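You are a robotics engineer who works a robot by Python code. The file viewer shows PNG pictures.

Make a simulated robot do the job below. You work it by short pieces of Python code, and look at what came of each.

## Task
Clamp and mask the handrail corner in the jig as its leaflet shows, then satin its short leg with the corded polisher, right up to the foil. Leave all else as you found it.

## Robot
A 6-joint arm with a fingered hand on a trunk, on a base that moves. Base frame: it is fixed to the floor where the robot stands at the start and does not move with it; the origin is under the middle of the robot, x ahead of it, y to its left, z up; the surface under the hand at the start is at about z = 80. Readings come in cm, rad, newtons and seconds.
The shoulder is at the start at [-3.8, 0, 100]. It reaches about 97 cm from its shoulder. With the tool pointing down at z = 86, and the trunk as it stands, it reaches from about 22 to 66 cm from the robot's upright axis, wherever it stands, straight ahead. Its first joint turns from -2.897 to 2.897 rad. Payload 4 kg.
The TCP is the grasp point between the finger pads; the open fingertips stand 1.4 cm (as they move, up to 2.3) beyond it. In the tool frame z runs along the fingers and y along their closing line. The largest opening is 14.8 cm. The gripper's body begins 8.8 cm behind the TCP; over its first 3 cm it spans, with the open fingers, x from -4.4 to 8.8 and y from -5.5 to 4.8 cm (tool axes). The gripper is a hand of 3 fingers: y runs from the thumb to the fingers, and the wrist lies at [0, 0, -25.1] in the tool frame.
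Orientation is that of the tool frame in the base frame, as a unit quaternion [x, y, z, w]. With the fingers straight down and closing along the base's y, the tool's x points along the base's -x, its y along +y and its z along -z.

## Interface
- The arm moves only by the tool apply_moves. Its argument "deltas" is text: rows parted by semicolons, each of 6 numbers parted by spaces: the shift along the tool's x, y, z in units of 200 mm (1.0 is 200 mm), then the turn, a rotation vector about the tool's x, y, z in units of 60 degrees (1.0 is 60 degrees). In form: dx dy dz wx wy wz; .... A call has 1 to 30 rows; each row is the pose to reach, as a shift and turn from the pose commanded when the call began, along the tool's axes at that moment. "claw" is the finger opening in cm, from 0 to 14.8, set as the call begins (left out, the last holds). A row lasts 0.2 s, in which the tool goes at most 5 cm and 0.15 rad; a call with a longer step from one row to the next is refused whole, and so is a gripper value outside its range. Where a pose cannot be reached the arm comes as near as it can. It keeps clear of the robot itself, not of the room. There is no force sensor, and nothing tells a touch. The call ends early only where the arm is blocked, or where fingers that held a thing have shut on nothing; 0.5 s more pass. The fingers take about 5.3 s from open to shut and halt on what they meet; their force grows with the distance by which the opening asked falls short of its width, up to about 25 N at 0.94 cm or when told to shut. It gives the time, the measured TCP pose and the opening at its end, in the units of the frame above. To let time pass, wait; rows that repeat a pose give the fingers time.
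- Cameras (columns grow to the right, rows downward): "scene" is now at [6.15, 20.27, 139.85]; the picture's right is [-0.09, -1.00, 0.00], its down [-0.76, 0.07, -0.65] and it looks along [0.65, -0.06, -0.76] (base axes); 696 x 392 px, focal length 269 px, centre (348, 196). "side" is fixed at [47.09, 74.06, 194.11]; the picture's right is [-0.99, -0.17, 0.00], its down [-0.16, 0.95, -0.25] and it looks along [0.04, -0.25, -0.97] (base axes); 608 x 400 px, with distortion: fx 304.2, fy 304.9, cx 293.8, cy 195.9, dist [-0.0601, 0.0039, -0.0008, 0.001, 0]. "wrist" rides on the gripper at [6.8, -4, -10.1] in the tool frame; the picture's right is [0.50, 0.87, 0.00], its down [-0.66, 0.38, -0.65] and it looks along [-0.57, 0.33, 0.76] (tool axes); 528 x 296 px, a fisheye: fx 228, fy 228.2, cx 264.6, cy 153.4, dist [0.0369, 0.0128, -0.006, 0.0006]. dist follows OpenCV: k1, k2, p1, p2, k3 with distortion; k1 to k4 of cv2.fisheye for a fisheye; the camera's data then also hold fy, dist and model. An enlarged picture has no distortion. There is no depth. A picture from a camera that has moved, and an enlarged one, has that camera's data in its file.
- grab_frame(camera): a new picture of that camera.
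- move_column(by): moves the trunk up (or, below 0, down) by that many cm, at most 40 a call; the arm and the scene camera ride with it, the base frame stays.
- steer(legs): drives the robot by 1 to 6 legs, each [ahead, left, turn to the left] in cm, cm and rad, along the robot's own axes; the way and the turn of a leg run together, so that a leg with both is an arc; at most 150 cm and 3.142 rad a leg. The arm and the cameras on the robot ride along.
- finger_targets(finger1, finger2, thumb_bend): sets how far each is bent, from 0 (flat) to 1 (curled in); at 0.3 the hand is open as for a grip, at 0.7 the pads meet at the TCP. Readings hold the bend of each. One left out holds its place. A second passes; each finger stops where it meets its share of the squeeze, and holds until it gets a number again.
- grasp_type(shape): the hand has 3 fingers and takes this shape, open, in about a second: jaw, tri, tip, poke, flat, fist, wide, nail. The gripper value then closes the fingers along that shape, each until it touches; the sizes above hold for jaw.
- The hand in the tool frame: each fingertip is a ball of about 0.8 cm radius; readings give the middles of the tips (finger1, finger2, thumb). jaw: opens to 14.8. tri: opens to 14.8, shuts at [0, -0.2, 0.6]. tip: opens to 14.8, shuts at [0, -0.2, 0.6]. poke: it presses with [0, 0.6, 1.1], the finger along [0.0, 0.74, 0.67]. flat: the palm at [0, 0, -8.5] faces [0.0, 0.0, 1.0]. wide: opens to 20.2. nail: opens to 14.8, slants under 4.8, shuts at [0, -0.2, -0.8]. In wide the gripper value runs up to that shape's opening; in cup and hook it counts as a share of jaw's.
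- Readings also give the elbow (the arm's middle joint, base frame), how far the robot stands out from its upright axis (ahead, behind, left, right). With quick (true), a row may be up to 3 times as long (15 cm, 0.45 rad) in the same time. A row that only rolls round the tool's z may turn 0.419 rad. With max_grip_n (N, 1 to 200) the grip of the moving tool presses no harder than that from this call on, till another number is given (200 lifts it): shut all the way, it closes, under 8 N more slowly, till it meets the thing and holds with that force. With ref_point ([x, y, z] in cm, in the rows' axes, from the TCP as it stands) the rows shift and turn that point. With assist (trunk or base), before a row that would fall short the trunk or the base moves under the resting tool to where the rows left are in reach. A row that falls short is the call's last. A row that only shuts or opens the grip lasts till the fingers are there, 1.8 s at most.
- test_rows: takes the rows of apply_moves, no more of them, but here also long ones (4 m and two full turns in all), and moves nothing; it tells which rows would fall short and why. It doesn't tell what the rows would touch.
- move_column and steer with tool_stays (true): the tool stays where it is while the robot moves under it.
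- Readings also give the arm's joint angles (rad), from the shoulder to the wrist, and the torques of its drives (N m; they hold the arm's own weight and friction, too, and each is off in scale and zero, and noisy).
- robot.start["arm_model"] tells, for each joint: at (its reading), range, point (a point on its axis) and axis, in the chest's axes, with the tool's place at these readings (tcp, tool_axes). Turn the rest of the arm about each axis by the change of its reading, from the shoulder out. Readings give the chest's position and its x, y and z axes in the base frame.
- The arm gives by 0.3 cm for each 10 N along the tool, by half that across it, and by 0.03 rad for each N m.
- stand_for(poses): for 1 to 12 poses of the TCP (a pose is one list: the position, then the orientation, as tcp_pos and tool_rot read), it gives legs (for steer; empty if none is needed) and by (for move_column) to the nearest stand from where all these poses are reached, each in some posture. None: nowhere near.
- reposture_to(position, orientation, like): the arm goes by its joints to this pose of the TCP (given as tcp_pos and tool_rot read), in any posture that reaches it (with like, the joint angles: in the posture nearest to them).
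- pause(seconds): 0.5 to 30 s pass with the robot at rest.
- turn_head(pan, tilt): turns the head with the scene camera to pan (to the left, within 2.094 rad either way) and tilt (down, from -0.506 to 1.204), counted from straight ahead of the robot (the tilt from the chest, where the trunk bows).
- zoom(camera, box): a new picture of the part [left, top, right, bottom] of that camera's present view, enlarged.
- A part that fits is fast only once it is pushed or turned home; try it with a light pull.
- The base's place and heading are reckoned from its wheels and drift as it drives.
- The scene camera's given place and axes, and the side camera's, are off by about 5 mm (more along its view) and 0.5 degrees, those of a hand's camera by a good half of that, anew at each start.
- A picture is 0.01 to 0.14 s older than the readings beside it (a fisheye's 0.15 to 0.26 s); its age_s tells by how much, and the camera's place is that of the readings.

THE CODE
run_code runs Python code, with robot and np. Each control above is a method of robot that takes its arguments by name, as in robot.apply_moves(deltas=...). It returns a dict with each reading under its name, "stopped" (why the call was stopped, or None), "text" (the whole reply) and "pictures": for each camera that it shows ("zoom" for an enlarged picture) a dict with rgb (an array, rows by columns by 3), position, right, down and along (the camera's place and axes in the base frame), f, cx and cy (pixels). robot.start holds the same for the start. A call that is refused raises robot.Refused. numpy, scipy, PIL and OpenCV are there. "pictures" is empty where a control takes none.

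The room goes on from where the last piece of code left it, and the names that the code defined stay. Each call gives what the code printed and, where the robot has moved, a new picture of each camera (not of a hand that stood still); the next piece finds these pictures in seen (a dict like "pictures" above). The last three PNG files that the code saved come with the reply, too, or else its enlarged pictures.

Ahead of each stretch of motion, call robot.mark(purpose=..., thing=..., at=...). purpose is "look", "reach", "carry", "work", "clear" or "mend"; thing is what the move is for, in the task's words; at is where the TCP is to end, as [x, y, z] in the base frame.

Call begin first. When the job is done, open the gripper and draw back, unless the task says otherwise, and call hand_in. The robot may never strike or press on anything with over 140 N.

Request:
begin()

```text
The code runs in /workdir/runs/start0.
time_s: 0.0
tcp_pos: [43.62, -16.66, 96.09]
tool_rot: [0.0, 1.0, 0.0, 0.0]
gripper_width: 14.81
shape: jaw
bend: [0.3, 0.3, 0.3]
fingertips: [[7.15, 4.12, 0.61], [-7.01, 4.13, 0.56], [-0.01, -8.22, 0.64]]
joint angles: [0.377, 0.201, 0.0, 1.651, 0.08, 1.108, -1.977]
joint torques: [2.27, -16.62, -0.48, -7.0, 0.03, 0.01, 0.08]
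elbow: [13.33, -4.03, 133.26]
trunk travel left (down, up): [-14.9, 16.7]
robot x, y, heading: [-0.01, -0.05, 0.003]
stands out: [51.8, 31.6, 34.1, 26.0]
chest position: [-6.7, -0.05, 100.52]
chest axes: [[0.9806, 0.0, -0.1962], [0.0, 1.0, 0.0], [0.1962, 0.0, 0.9806]]
head pan, tilt: [-0.093, 0.862]
at 0 s; pictures: scene, wrist, side
```

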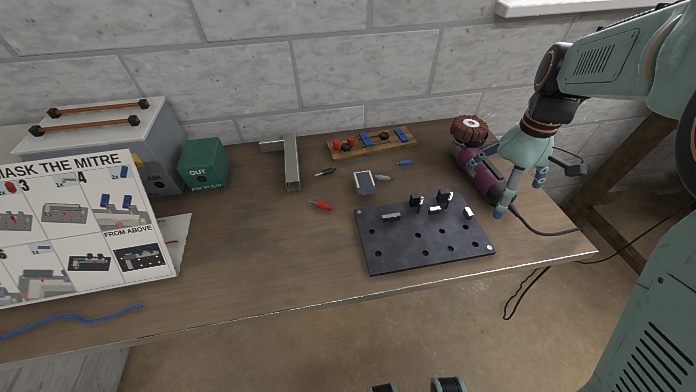

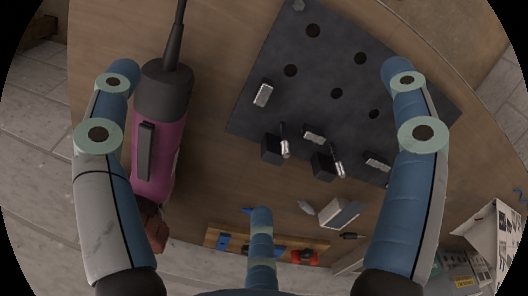

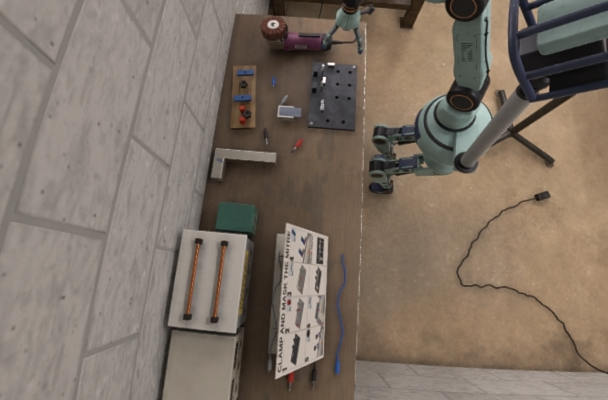

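```python
print(robot.start['text'])
print(robot.start['arm_model'])
from PIL import Image
def Z(cam, box, name=None):
    r = robot.zoom(camera=cam, box=box)
    p = r['pictures']['zoom']
    if name: Image.fromarray(p['rgb']).save(name)
    return p
p=Z('scene',[0,140,200,320],'a.png'); print(p['rgb'].shape, {k:v for k,v in p.items() if k!='rgb'})
p=Z('side',[255,210,345,390],'b.png'); print(p['rgb'].shape)
p=Z('side',[195,0,385,190],'c.png'); print(p['rgb'].shape)
```

```text
time_s: 0.0
tcp_pos: [43.62, -16.66, 96.09]
tool_rot: [0.0, 1.0, 0.0, 0.0]
gripper_width: 14.81
shape: jaw
bend: [0.3, 0.3, 0.3]
fingertips: [[7.15, 4.12, 0.61], [-7.01, 4.13, 0.56], [-0.01, -8.22, 0.64]]
joint angles: [0.377, 0.201, 0.0, 1.651, 0.08, 1.108, -1.977]
joint torques: [2.27, -16.62, -0.48, -7.0, 0.03, 0.01, 0.08]
elbow: [13.33, -4.03, 133.26]
trunk travel left (down, up): [-14.9, 16.7]
robot x, y, heading: [-0.01, -0.05, 0.003]
stands out: [51.8, 31.6, 34.1, 26.0]
chest position: [-6.7, -0.05, 100.52]
chest axes: [[0.9806, 0.0, -0.1962], [0.0, 1.0, 0.0], [0.1962, 0.0, 0.9806]]
head pan, tilt: [-0.093, 0.862]
{'at': [0.37664, 0.20001, 0.0, 1.65038, 0.08081, 1.10846, -1.97676], 'range': [[-2.86234, 2.86234], [-1.46608, 2.05949], [0.0, 0.0], [0.03491, 2.56563], [-2.86234, 2.86234], [-2.00713, 2.00713], [-3.00197, 3.00197]], 'point': [[3.0, 0.0, -16.75], [3.0, 0.0, 0.0], [5.08, -0.82, 11.01], [13.38, -4.11, 35.94], [24.24, -8.4, 36.54], [45.25, -16.71, 30.06], [46.62, -16.71, 23.19]], 'axis': [[0.0, 0.0, -1.0], [0.3678, 0.9299, 0.0], [0.0, 0.0, 0.0], [0.3678, 0.9299, 0.0], [0.8938, -0.3535, -0.276], [0.3873, 0.9187, 0.0776], [0.1963, 0.0, -0.9805]], 'slides': [False, False, False, False, False, False, False], 'tcp': [50.17, -16.71, 5.48], 'tool_axes': [[-0.9805, 0.0001, -0.1963], [0.0001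, 1.0, 0.0001], [0.1963, 0.0, -0.9805]]}
(392, 696, 3) {'position': array([  6.15,  20.27, 139.85]), 'right': array([-0.0917, -0.9958,  0.    ]), 'down': array([-0.7558,  0.0696, -0.6511]), 'along': array([ 0.6484, -0.0597, -0.759 ]), 'f': 586.2, 'cx': 757.9, 'cy': 122.0, 'age_s': 0.026}
(397, 608, 3)
(397, 608, 3)
at 0 s; pictures: a.png, b.png, c.png
```

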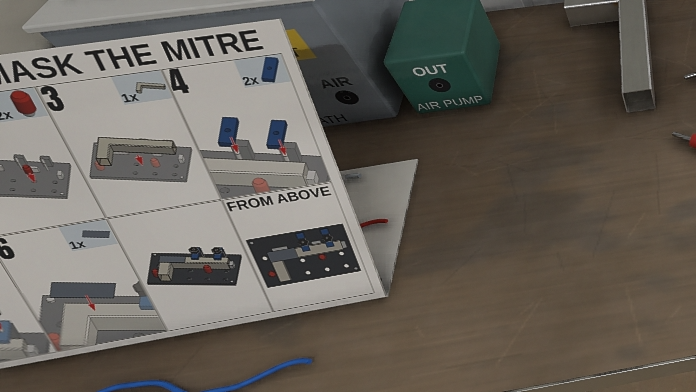

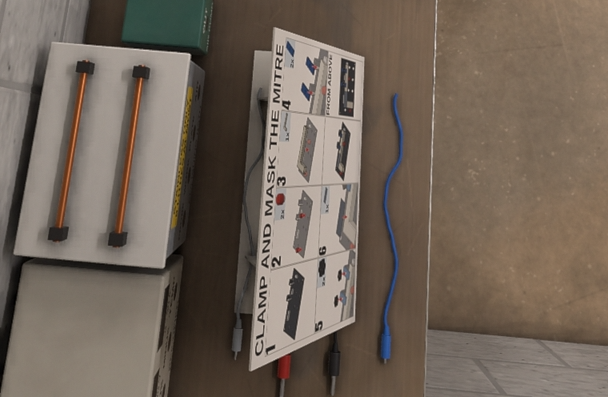

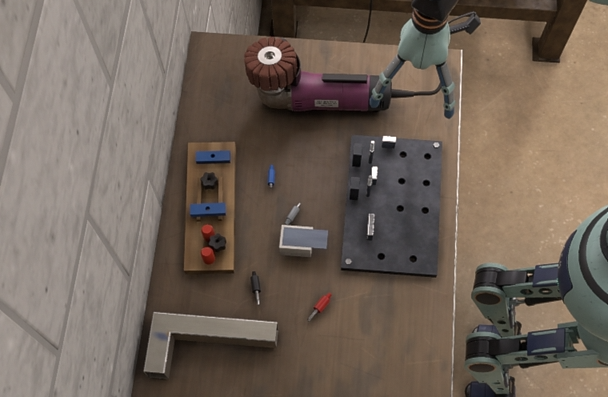

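```python
robot.mark(purpose="look", thing="leaflet", at=[43.62,-16.66,96.09])
r=robot.turn_head(pan=0.75, tilt=0.72)
print(r['text'])
p=r['pictures']['scene']; Image.fromarray(p['rgb']).save('a.png')
```

```text
time_s: 1.6
tcp_pos: [43.62, -16.66, 96.09]
tool_rot: [0.0, 1.0, 0.0, 0.0]
gripper_width: 14.81
shape: jaw
bend: [0.3, 0.3, 0.3]
fingertips: [[7.15, 4.12, 0.61], [-7.01, 4.13, 0.56], [-0.01, -8.22, 0.64]]
joint angles: [0.377, 0.201, 0.0, 1.651, 0.08, 1.108, -1.977]
joint torques: [2.1, -16.66, -0.48, -7.03, 0.02, -0.02, 0.1]
elbow: [13.33, -4.03, 133.26]
trunk travel left (down, up): [-14.9, 16.7]
robot x, y, heading: [-0.01, -0.05, 0.003]
stands out: [51.8, 31.6, 40.1, 26.0]
chest position: [-6.7, -0.05, 100.52]
chest axes: [[0.9806, 0.0, -0.1962], [0.0, 1.0, 0.0], [0.1962, 0.0, 0.9806]]
head pan, tilt: [0.752, 0.719]
Traceback (most recent call last):
  File "code2", line 4, in <module>
    p=r['pictures']['scene']; Image.fromarray(p['rgb']).save('a.png')
      ~~~~~~~~~~~~~^^^^^^^^^
KeyError: 'scene'
at 2 s; pictures: scene, wrist, side
```

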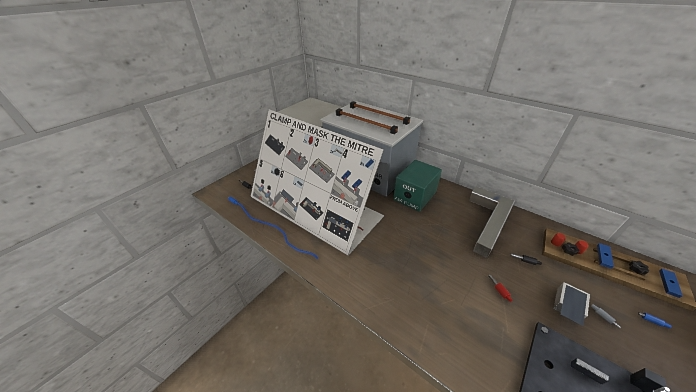

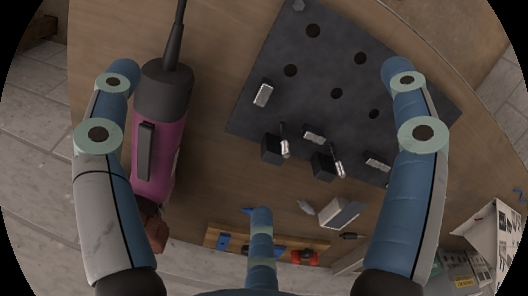

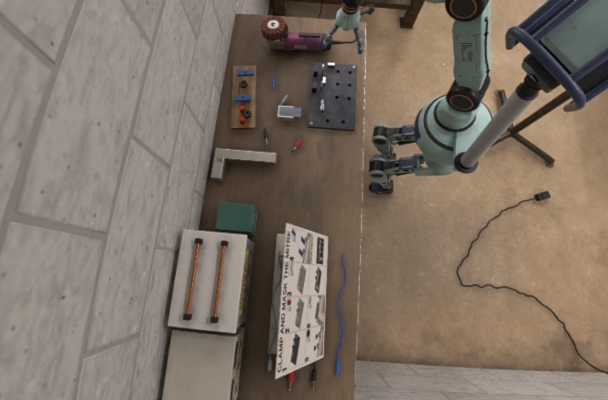

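```python
import cv2
def up(p,name,s=2):
    im=Image.fromarray(p['rgb']); im=im.resize((im.width*s,im.height*s),Image.LANCZOS); im.save(name)
p=Z('scene',[245,105,390,260]); up(p,'a.png')
p=Z('scene',[250,112,340,178]); up(p,'b.png');print(p['f'])
p=Z('scene',[245,155,340,222]); up(p,'c.png')
```

```text
1598.8
at 2 s; pictures: a.png, b.png, c.png
```

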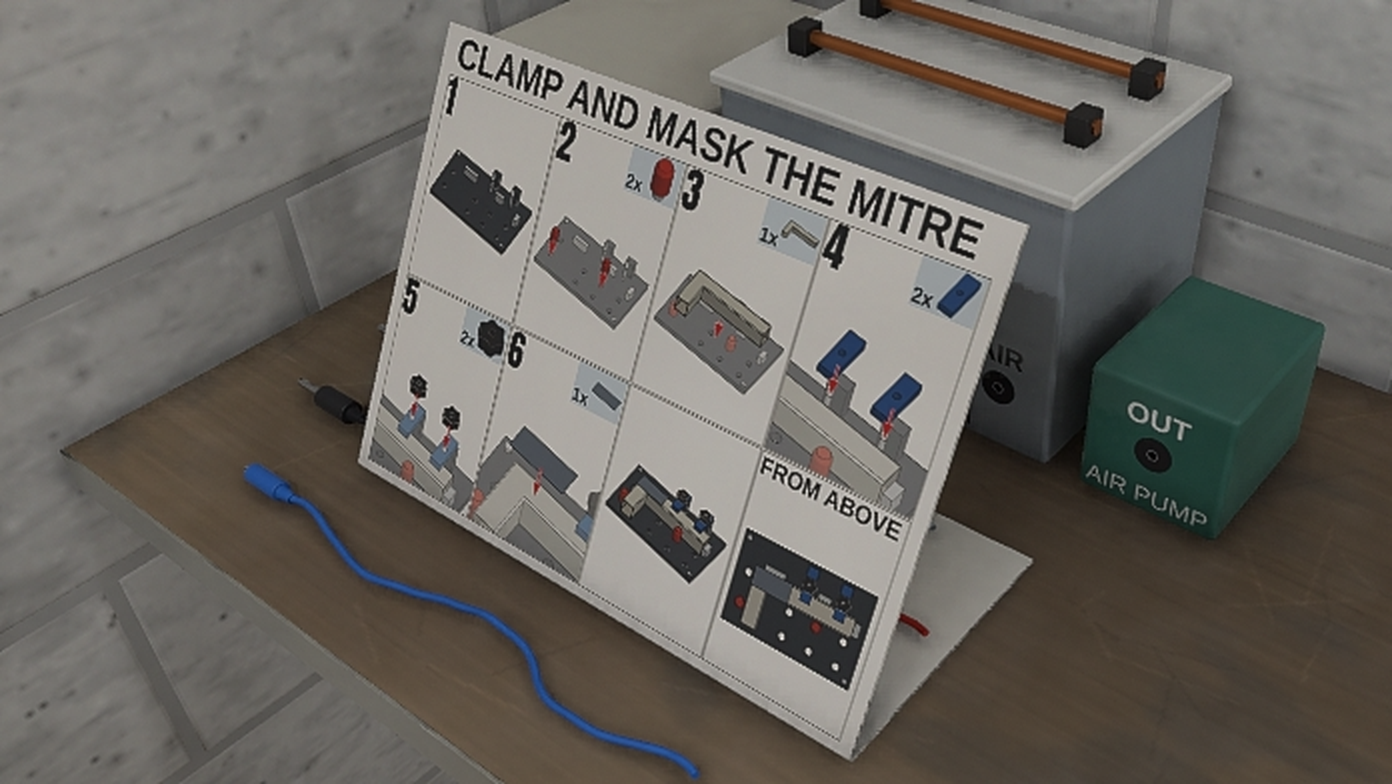

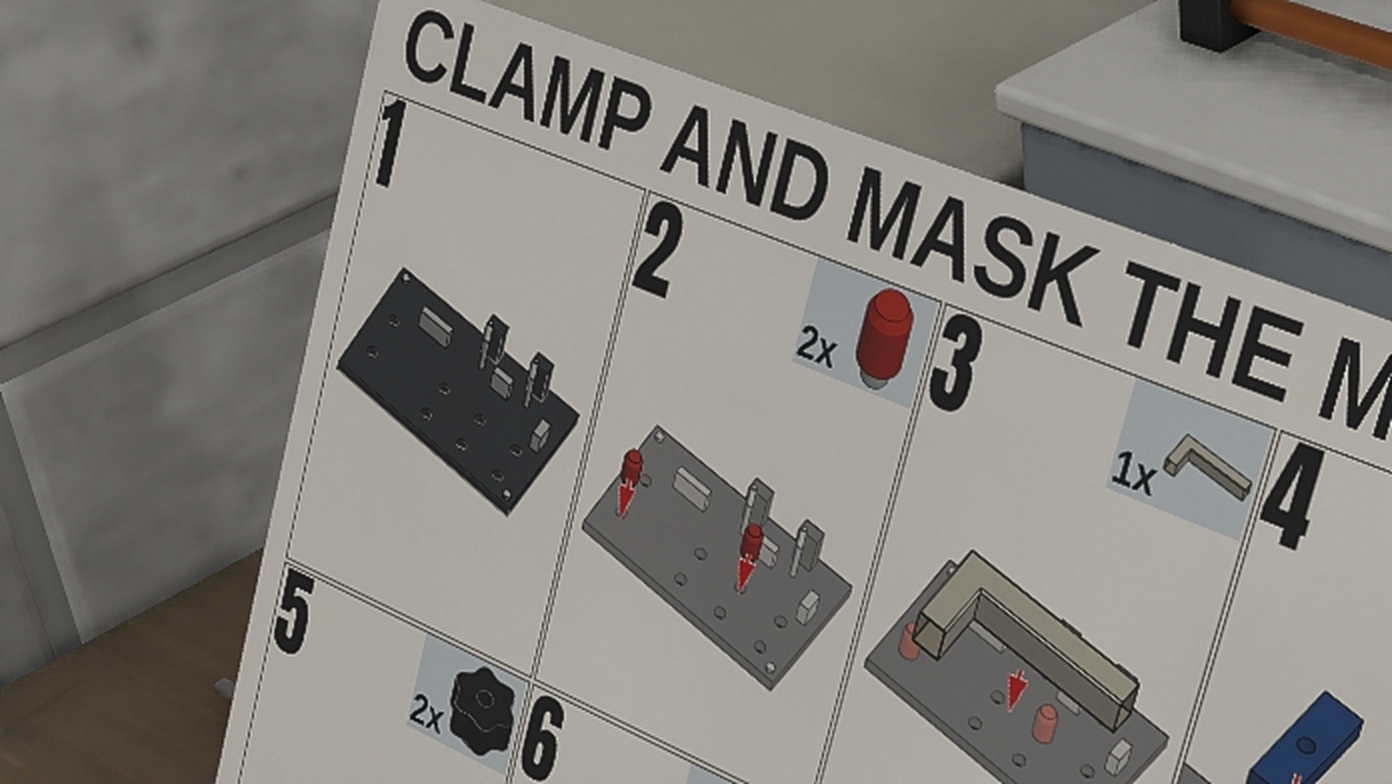

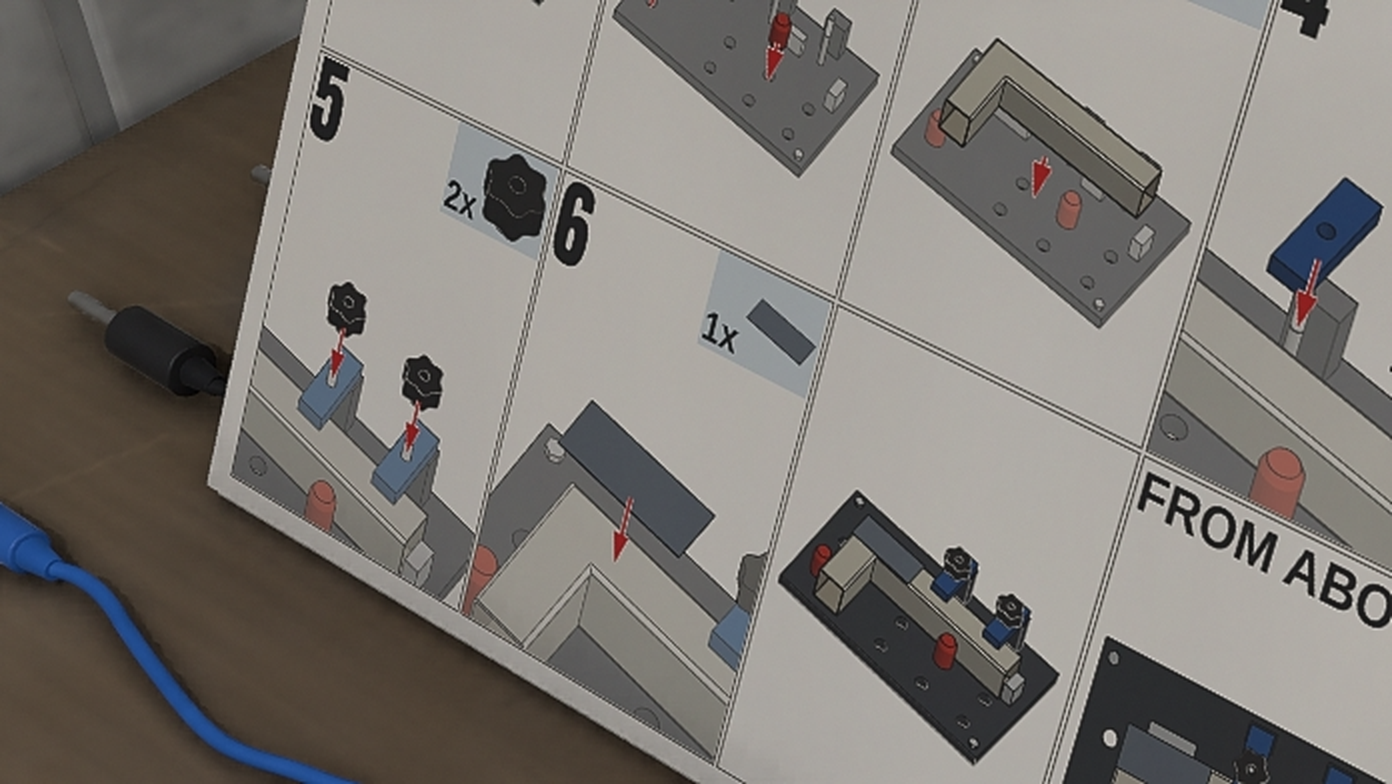

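```python
p=Z('scene',[290,180,370,245]); up(p,'a.png')
leaf_fin=p
im=p['rgb']
print(im.shape)
p2=Z('scene',[300,135,390,205]); up(p2,'b.png')
```

```text
(392, 696, 3)
at 2 s; pictures: a.png, b.png
```

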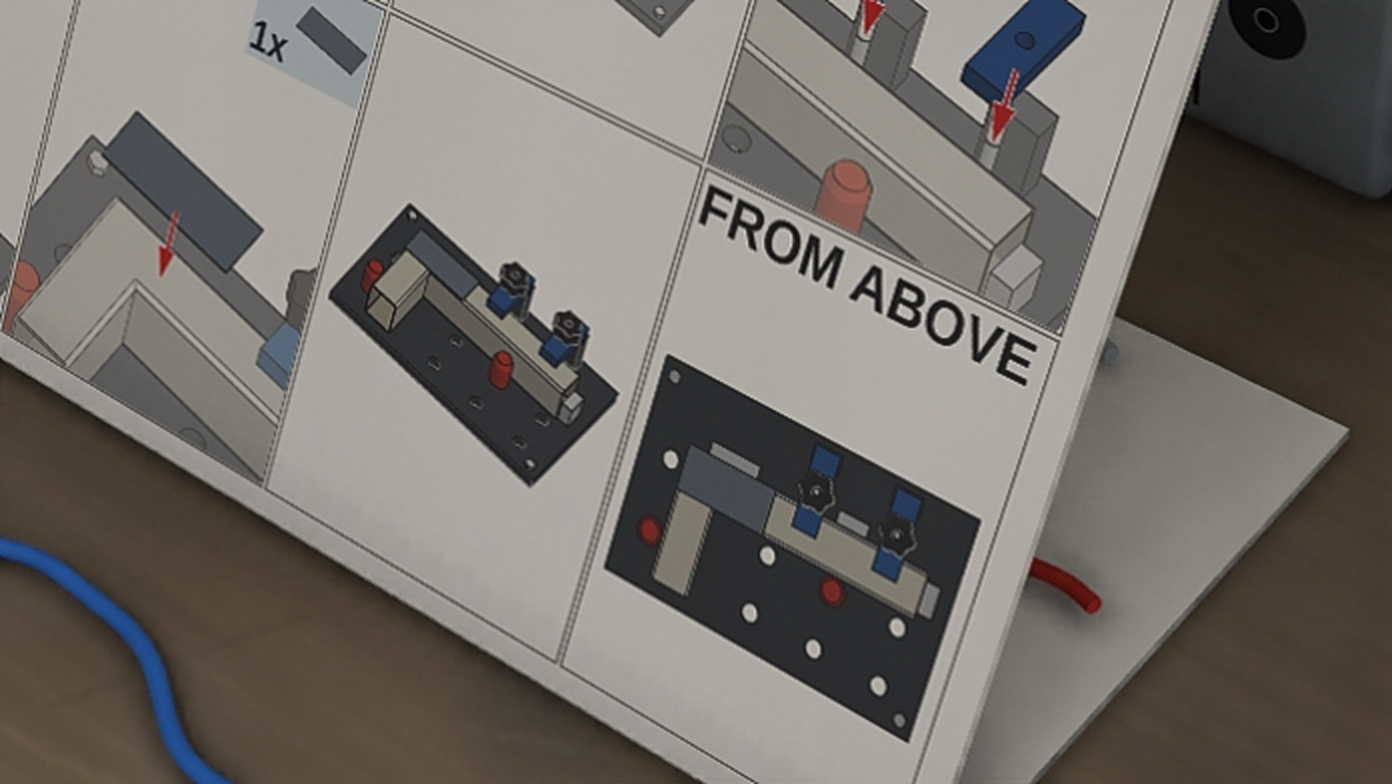

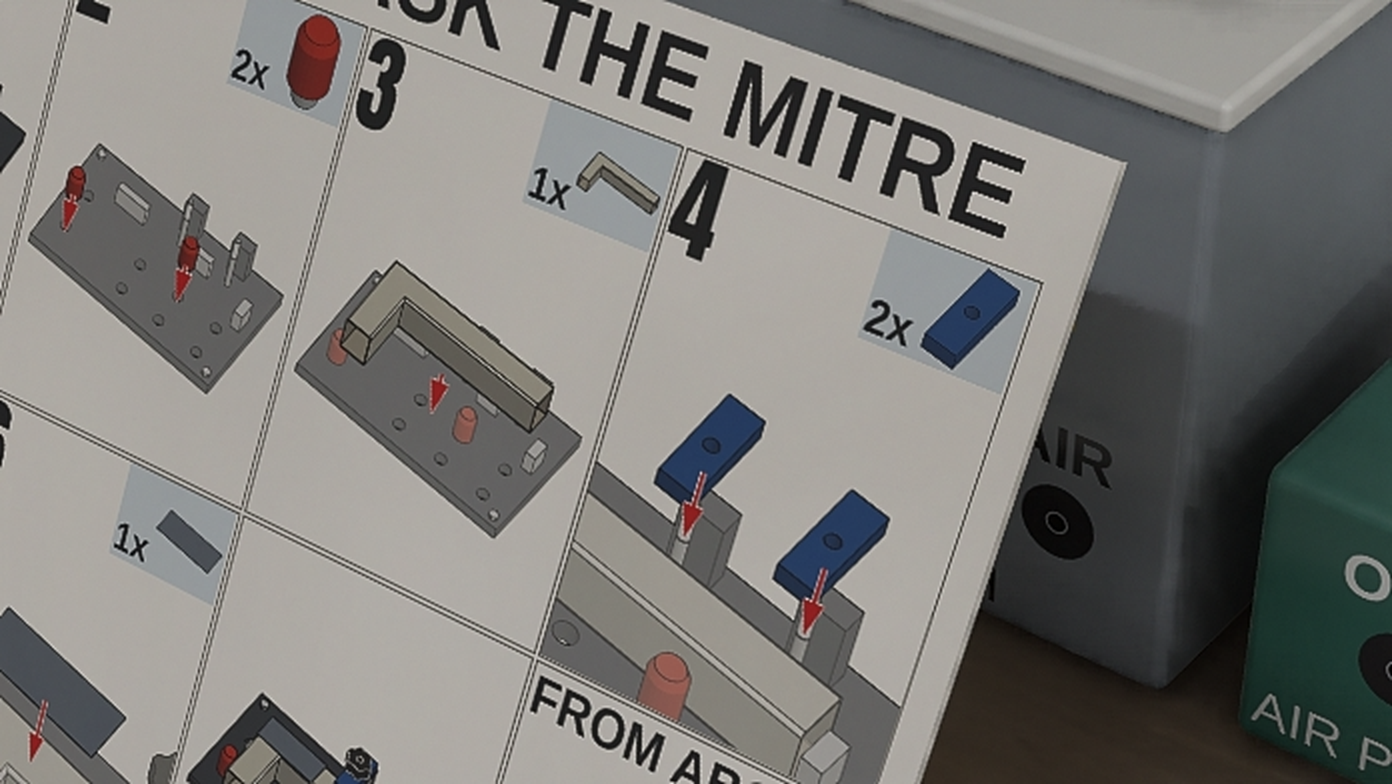

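```python
src=np.float32([[667,354],[981,520],[908,742],[604,566]])/2-0.25
dst=np.float32([[50,50],[1150,50],[1150,790],[50,790]])
H=cv2.getPerspectiveTransform(src,dst)
o=cv2.warpPerspective(leaf_fin['rgb'],H,(1200,840),flags=cv2.INTER_CUBIC); Image.fromarray(o).save('a.png')
robot.mark(purpose="look", thing="jig and parts", at=[43.62,-16.66,96.09])
r=robot.turn_head(pan=-0.25, tilt=0.86)
p=robot.grab_frame(camera='scene')['pictures']['scene']; print({k:v for k,v in p.items() if k!='rgb'})
```

```text
{'position': array([  5.95,  19.03, 139.86]), 'right': array([-0.2458, -0.9693,  0.    ]), 'down': array([-0.7347,  0.1863, -0.6523]), 'along': array([ 0.6323, -0.1603, -0.758 ]), 'f': 269.2, 'cx': 348.0, 'cy': 196.0, 'age_s': 0.032}
at 3 s; pictures: scene, wrist, side, a.png
```

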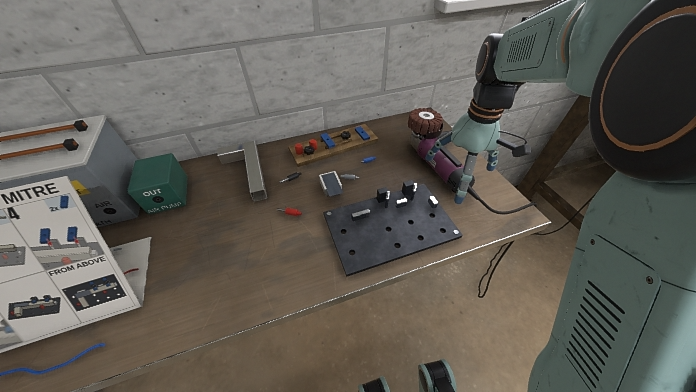

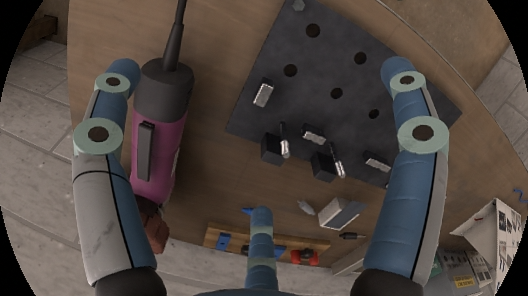

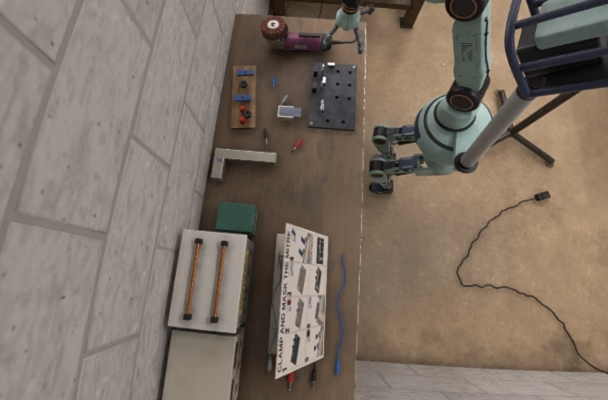

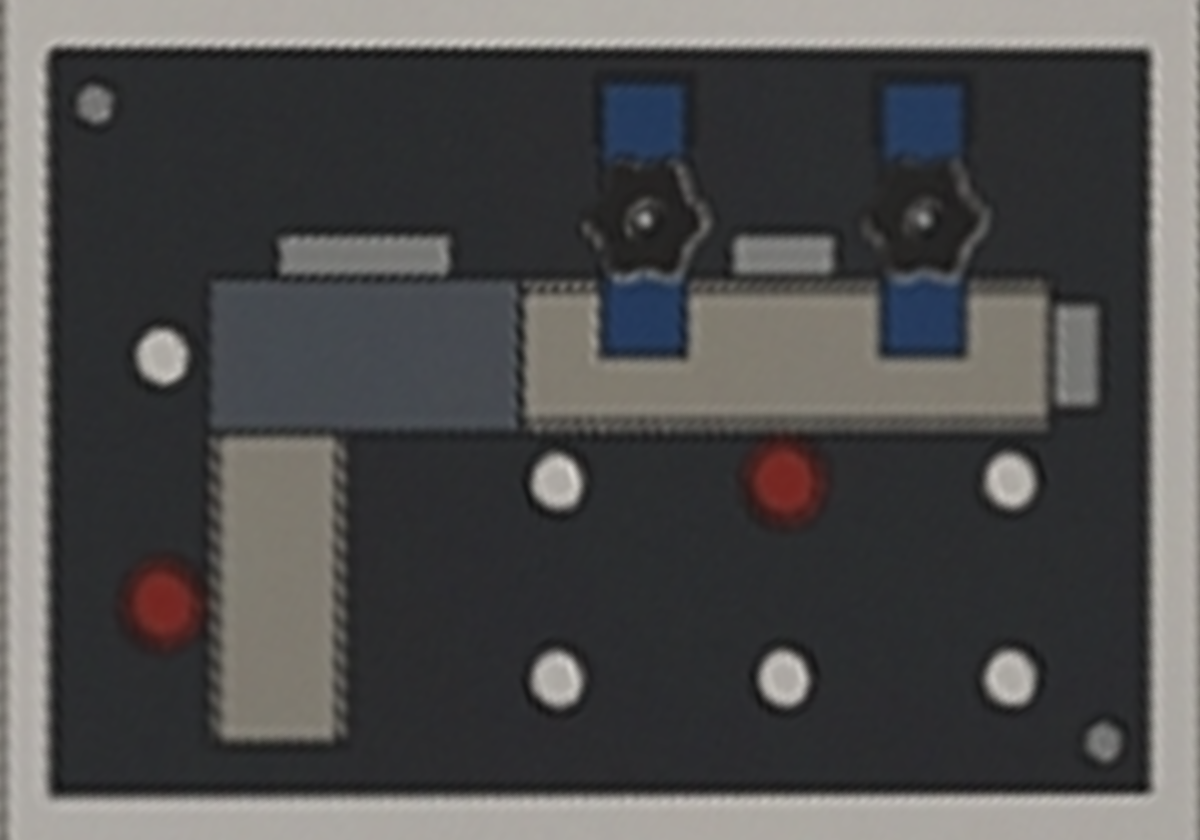

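```python
S={}
S['jig']=Z('scene',[315,178,470,280]); up(S['jig'],'a.png')
S['tray']=Z('scene',[275,112,391,177]); up(S['tray'],'b.png')
S['foil']=Z('scene',[275,155,391,220]); up(S['foil'],'c.png')
```

```text
at 3 s; pictures: a.png, b.png, c.png
```

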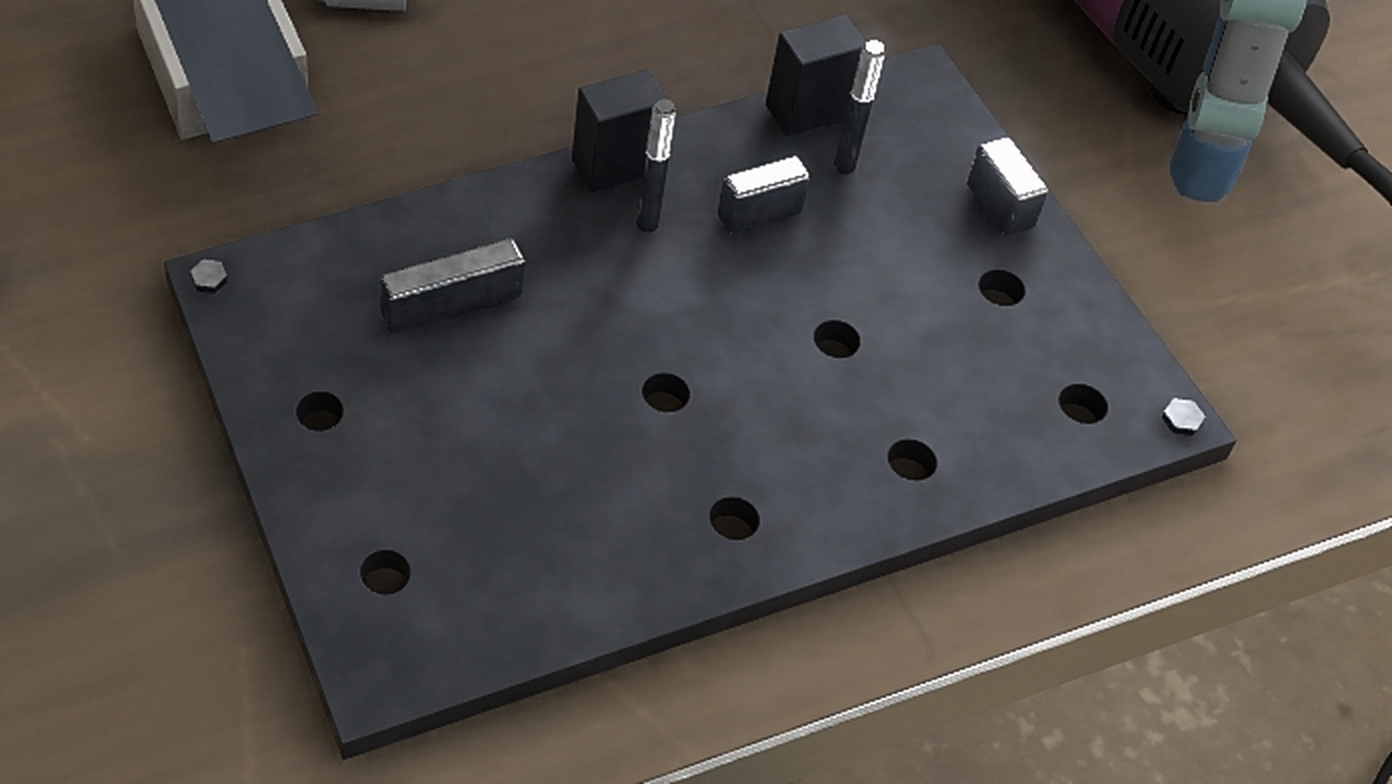

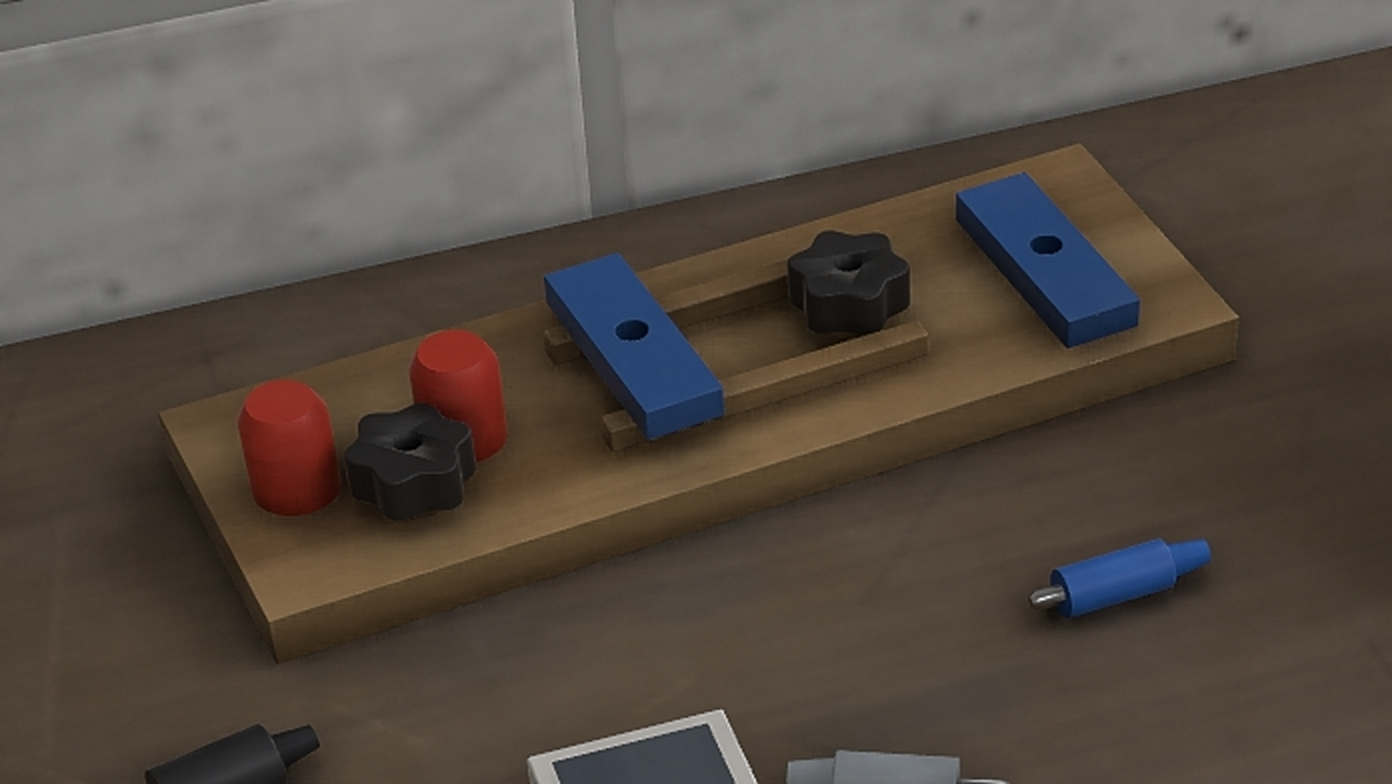

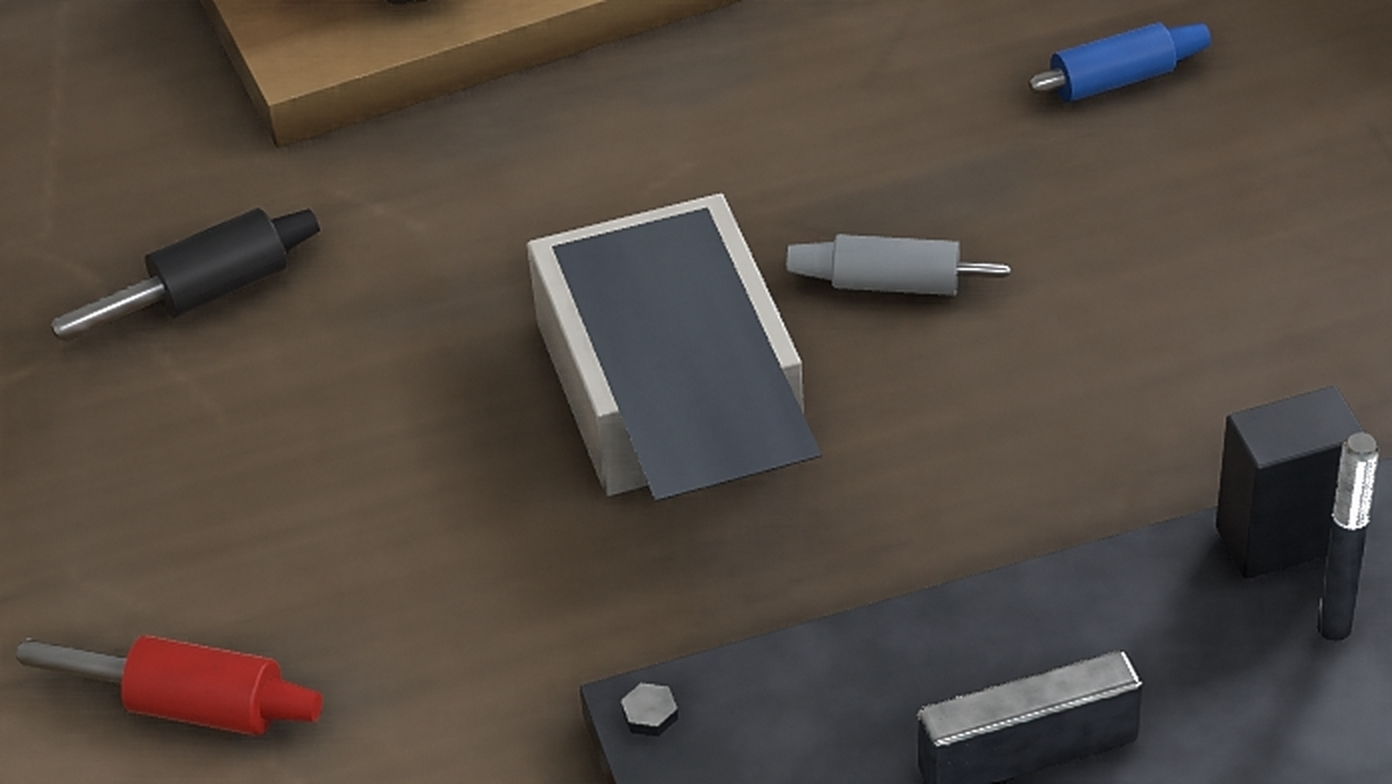

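```python
S['rail']=Z('scene',[190,137,306,203]); up(S['rail'],'a.png')
S['pol']=Z('scene',[390,100,560,225]); up(S['pol'],'b.png')
D={}
D['pol']=Z('side',[255,0,375,70]); up(D['pol'],'c.png')
```

```text
at 3 s; pictures: a.png, b.png, c.png
```

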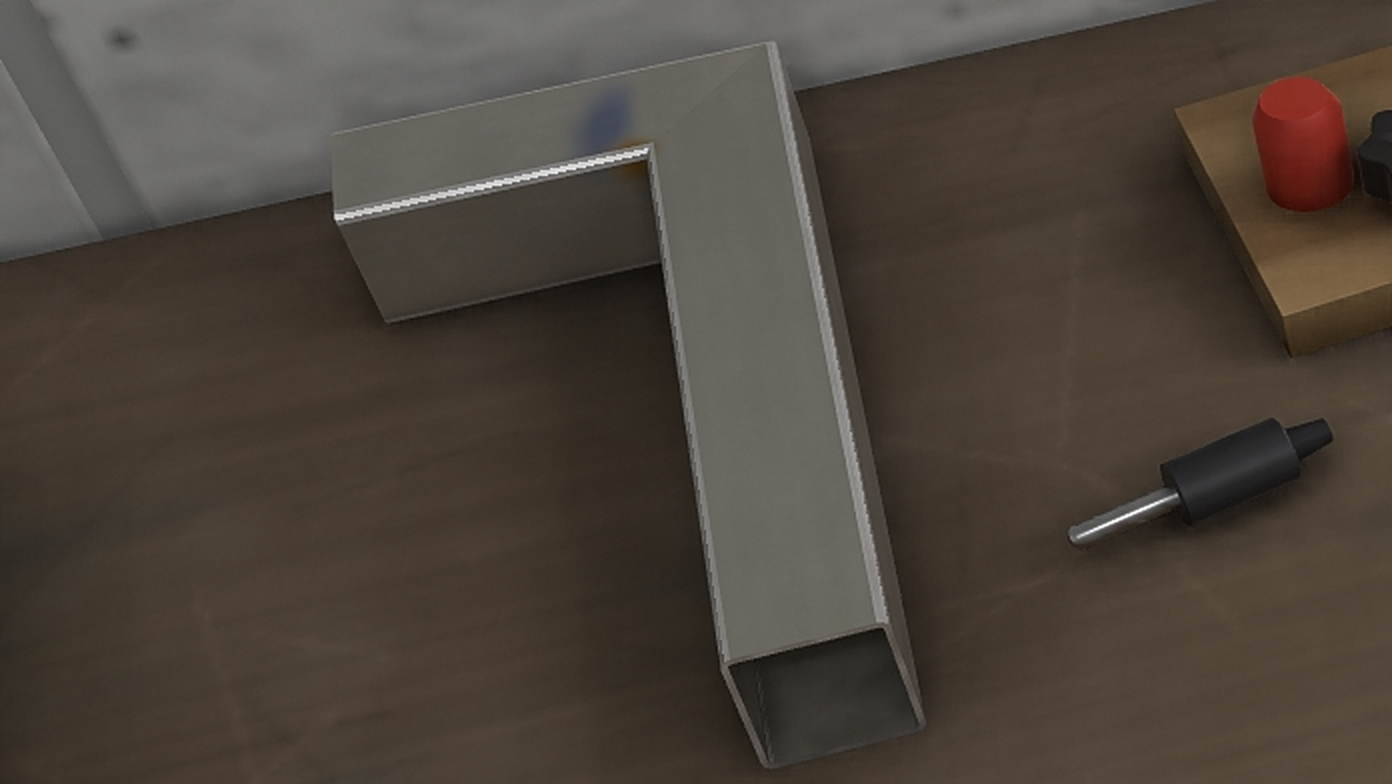

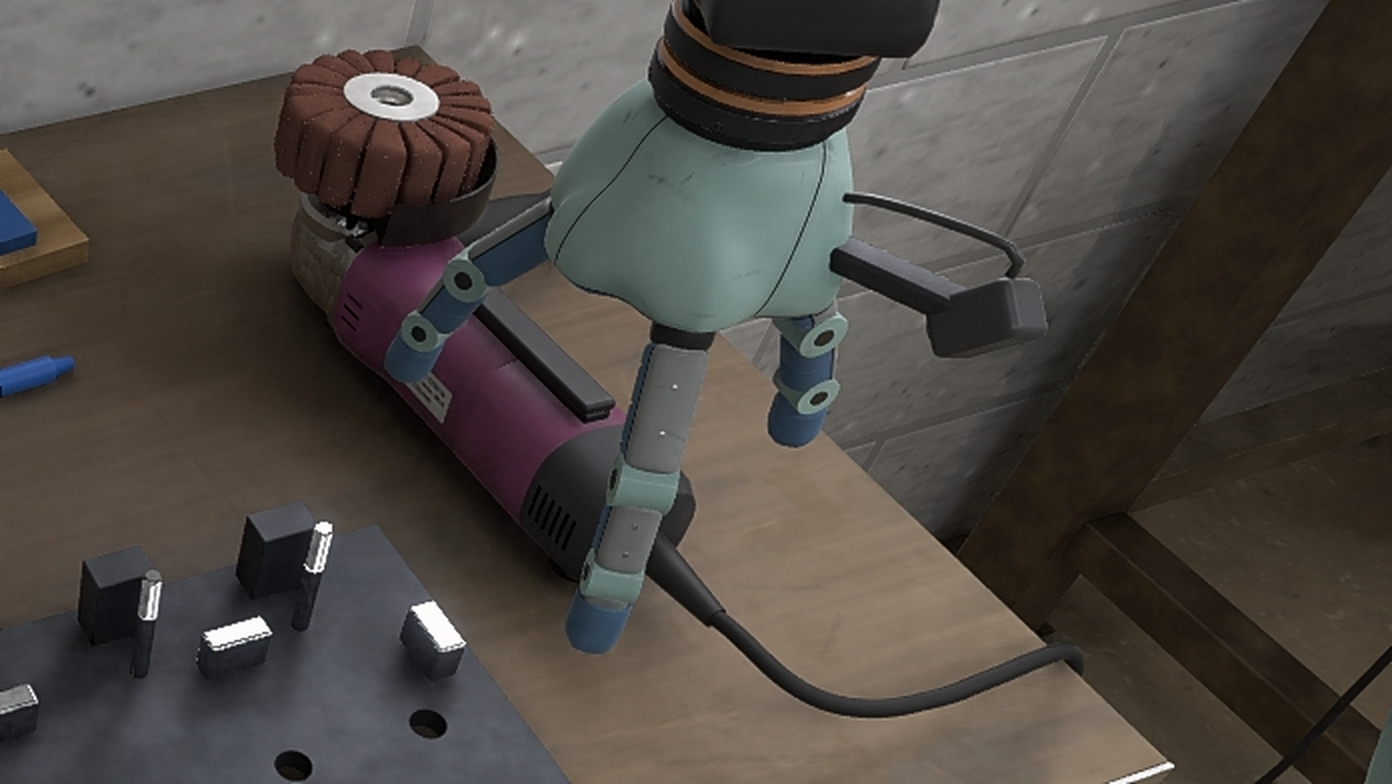

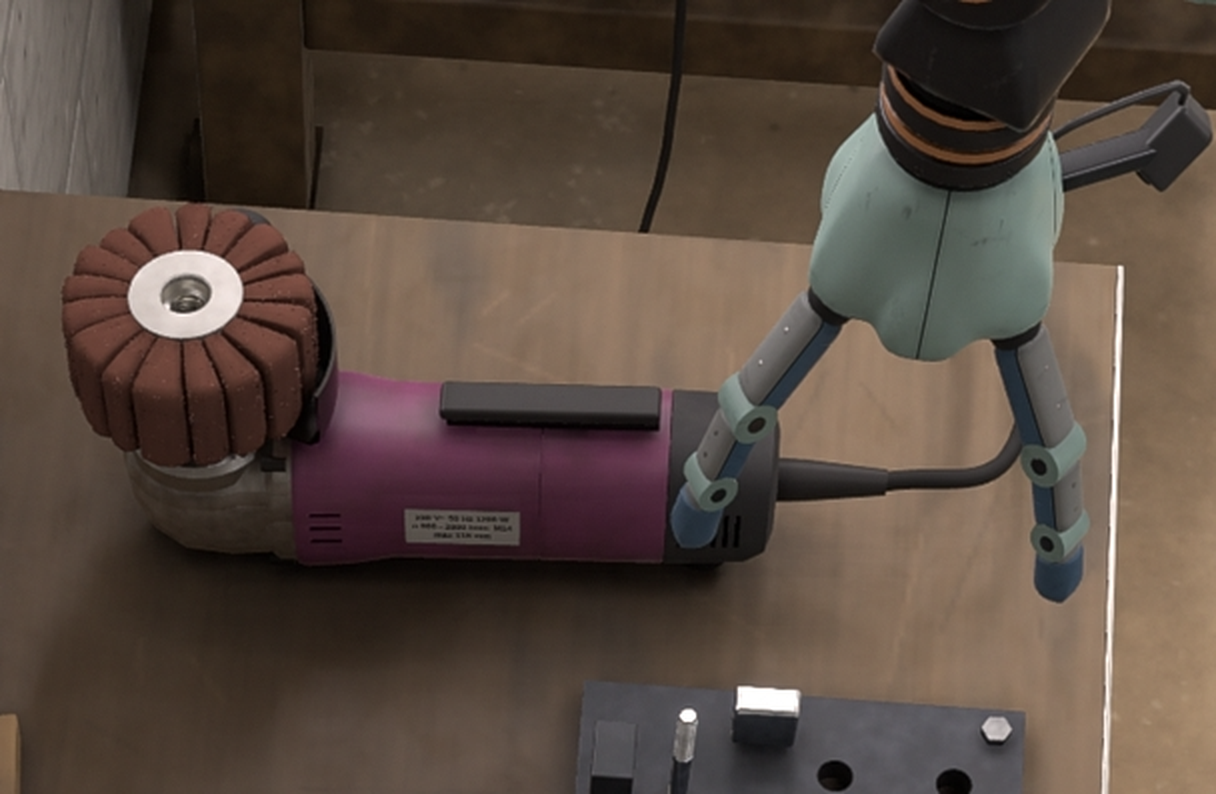

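```python
D['jig']=Z('side',[280,58,385,135]); up(D['jig'],'a.png')
D['tray']=Z('side',[205,62,306,130]); up(D['tray'],'b.png')
D['rail']=Z('side',[200,125,301,190]); up(D['rail'],'c.png')
```

```text
at 3 s; pictures: a.png, b.png, c.png
```

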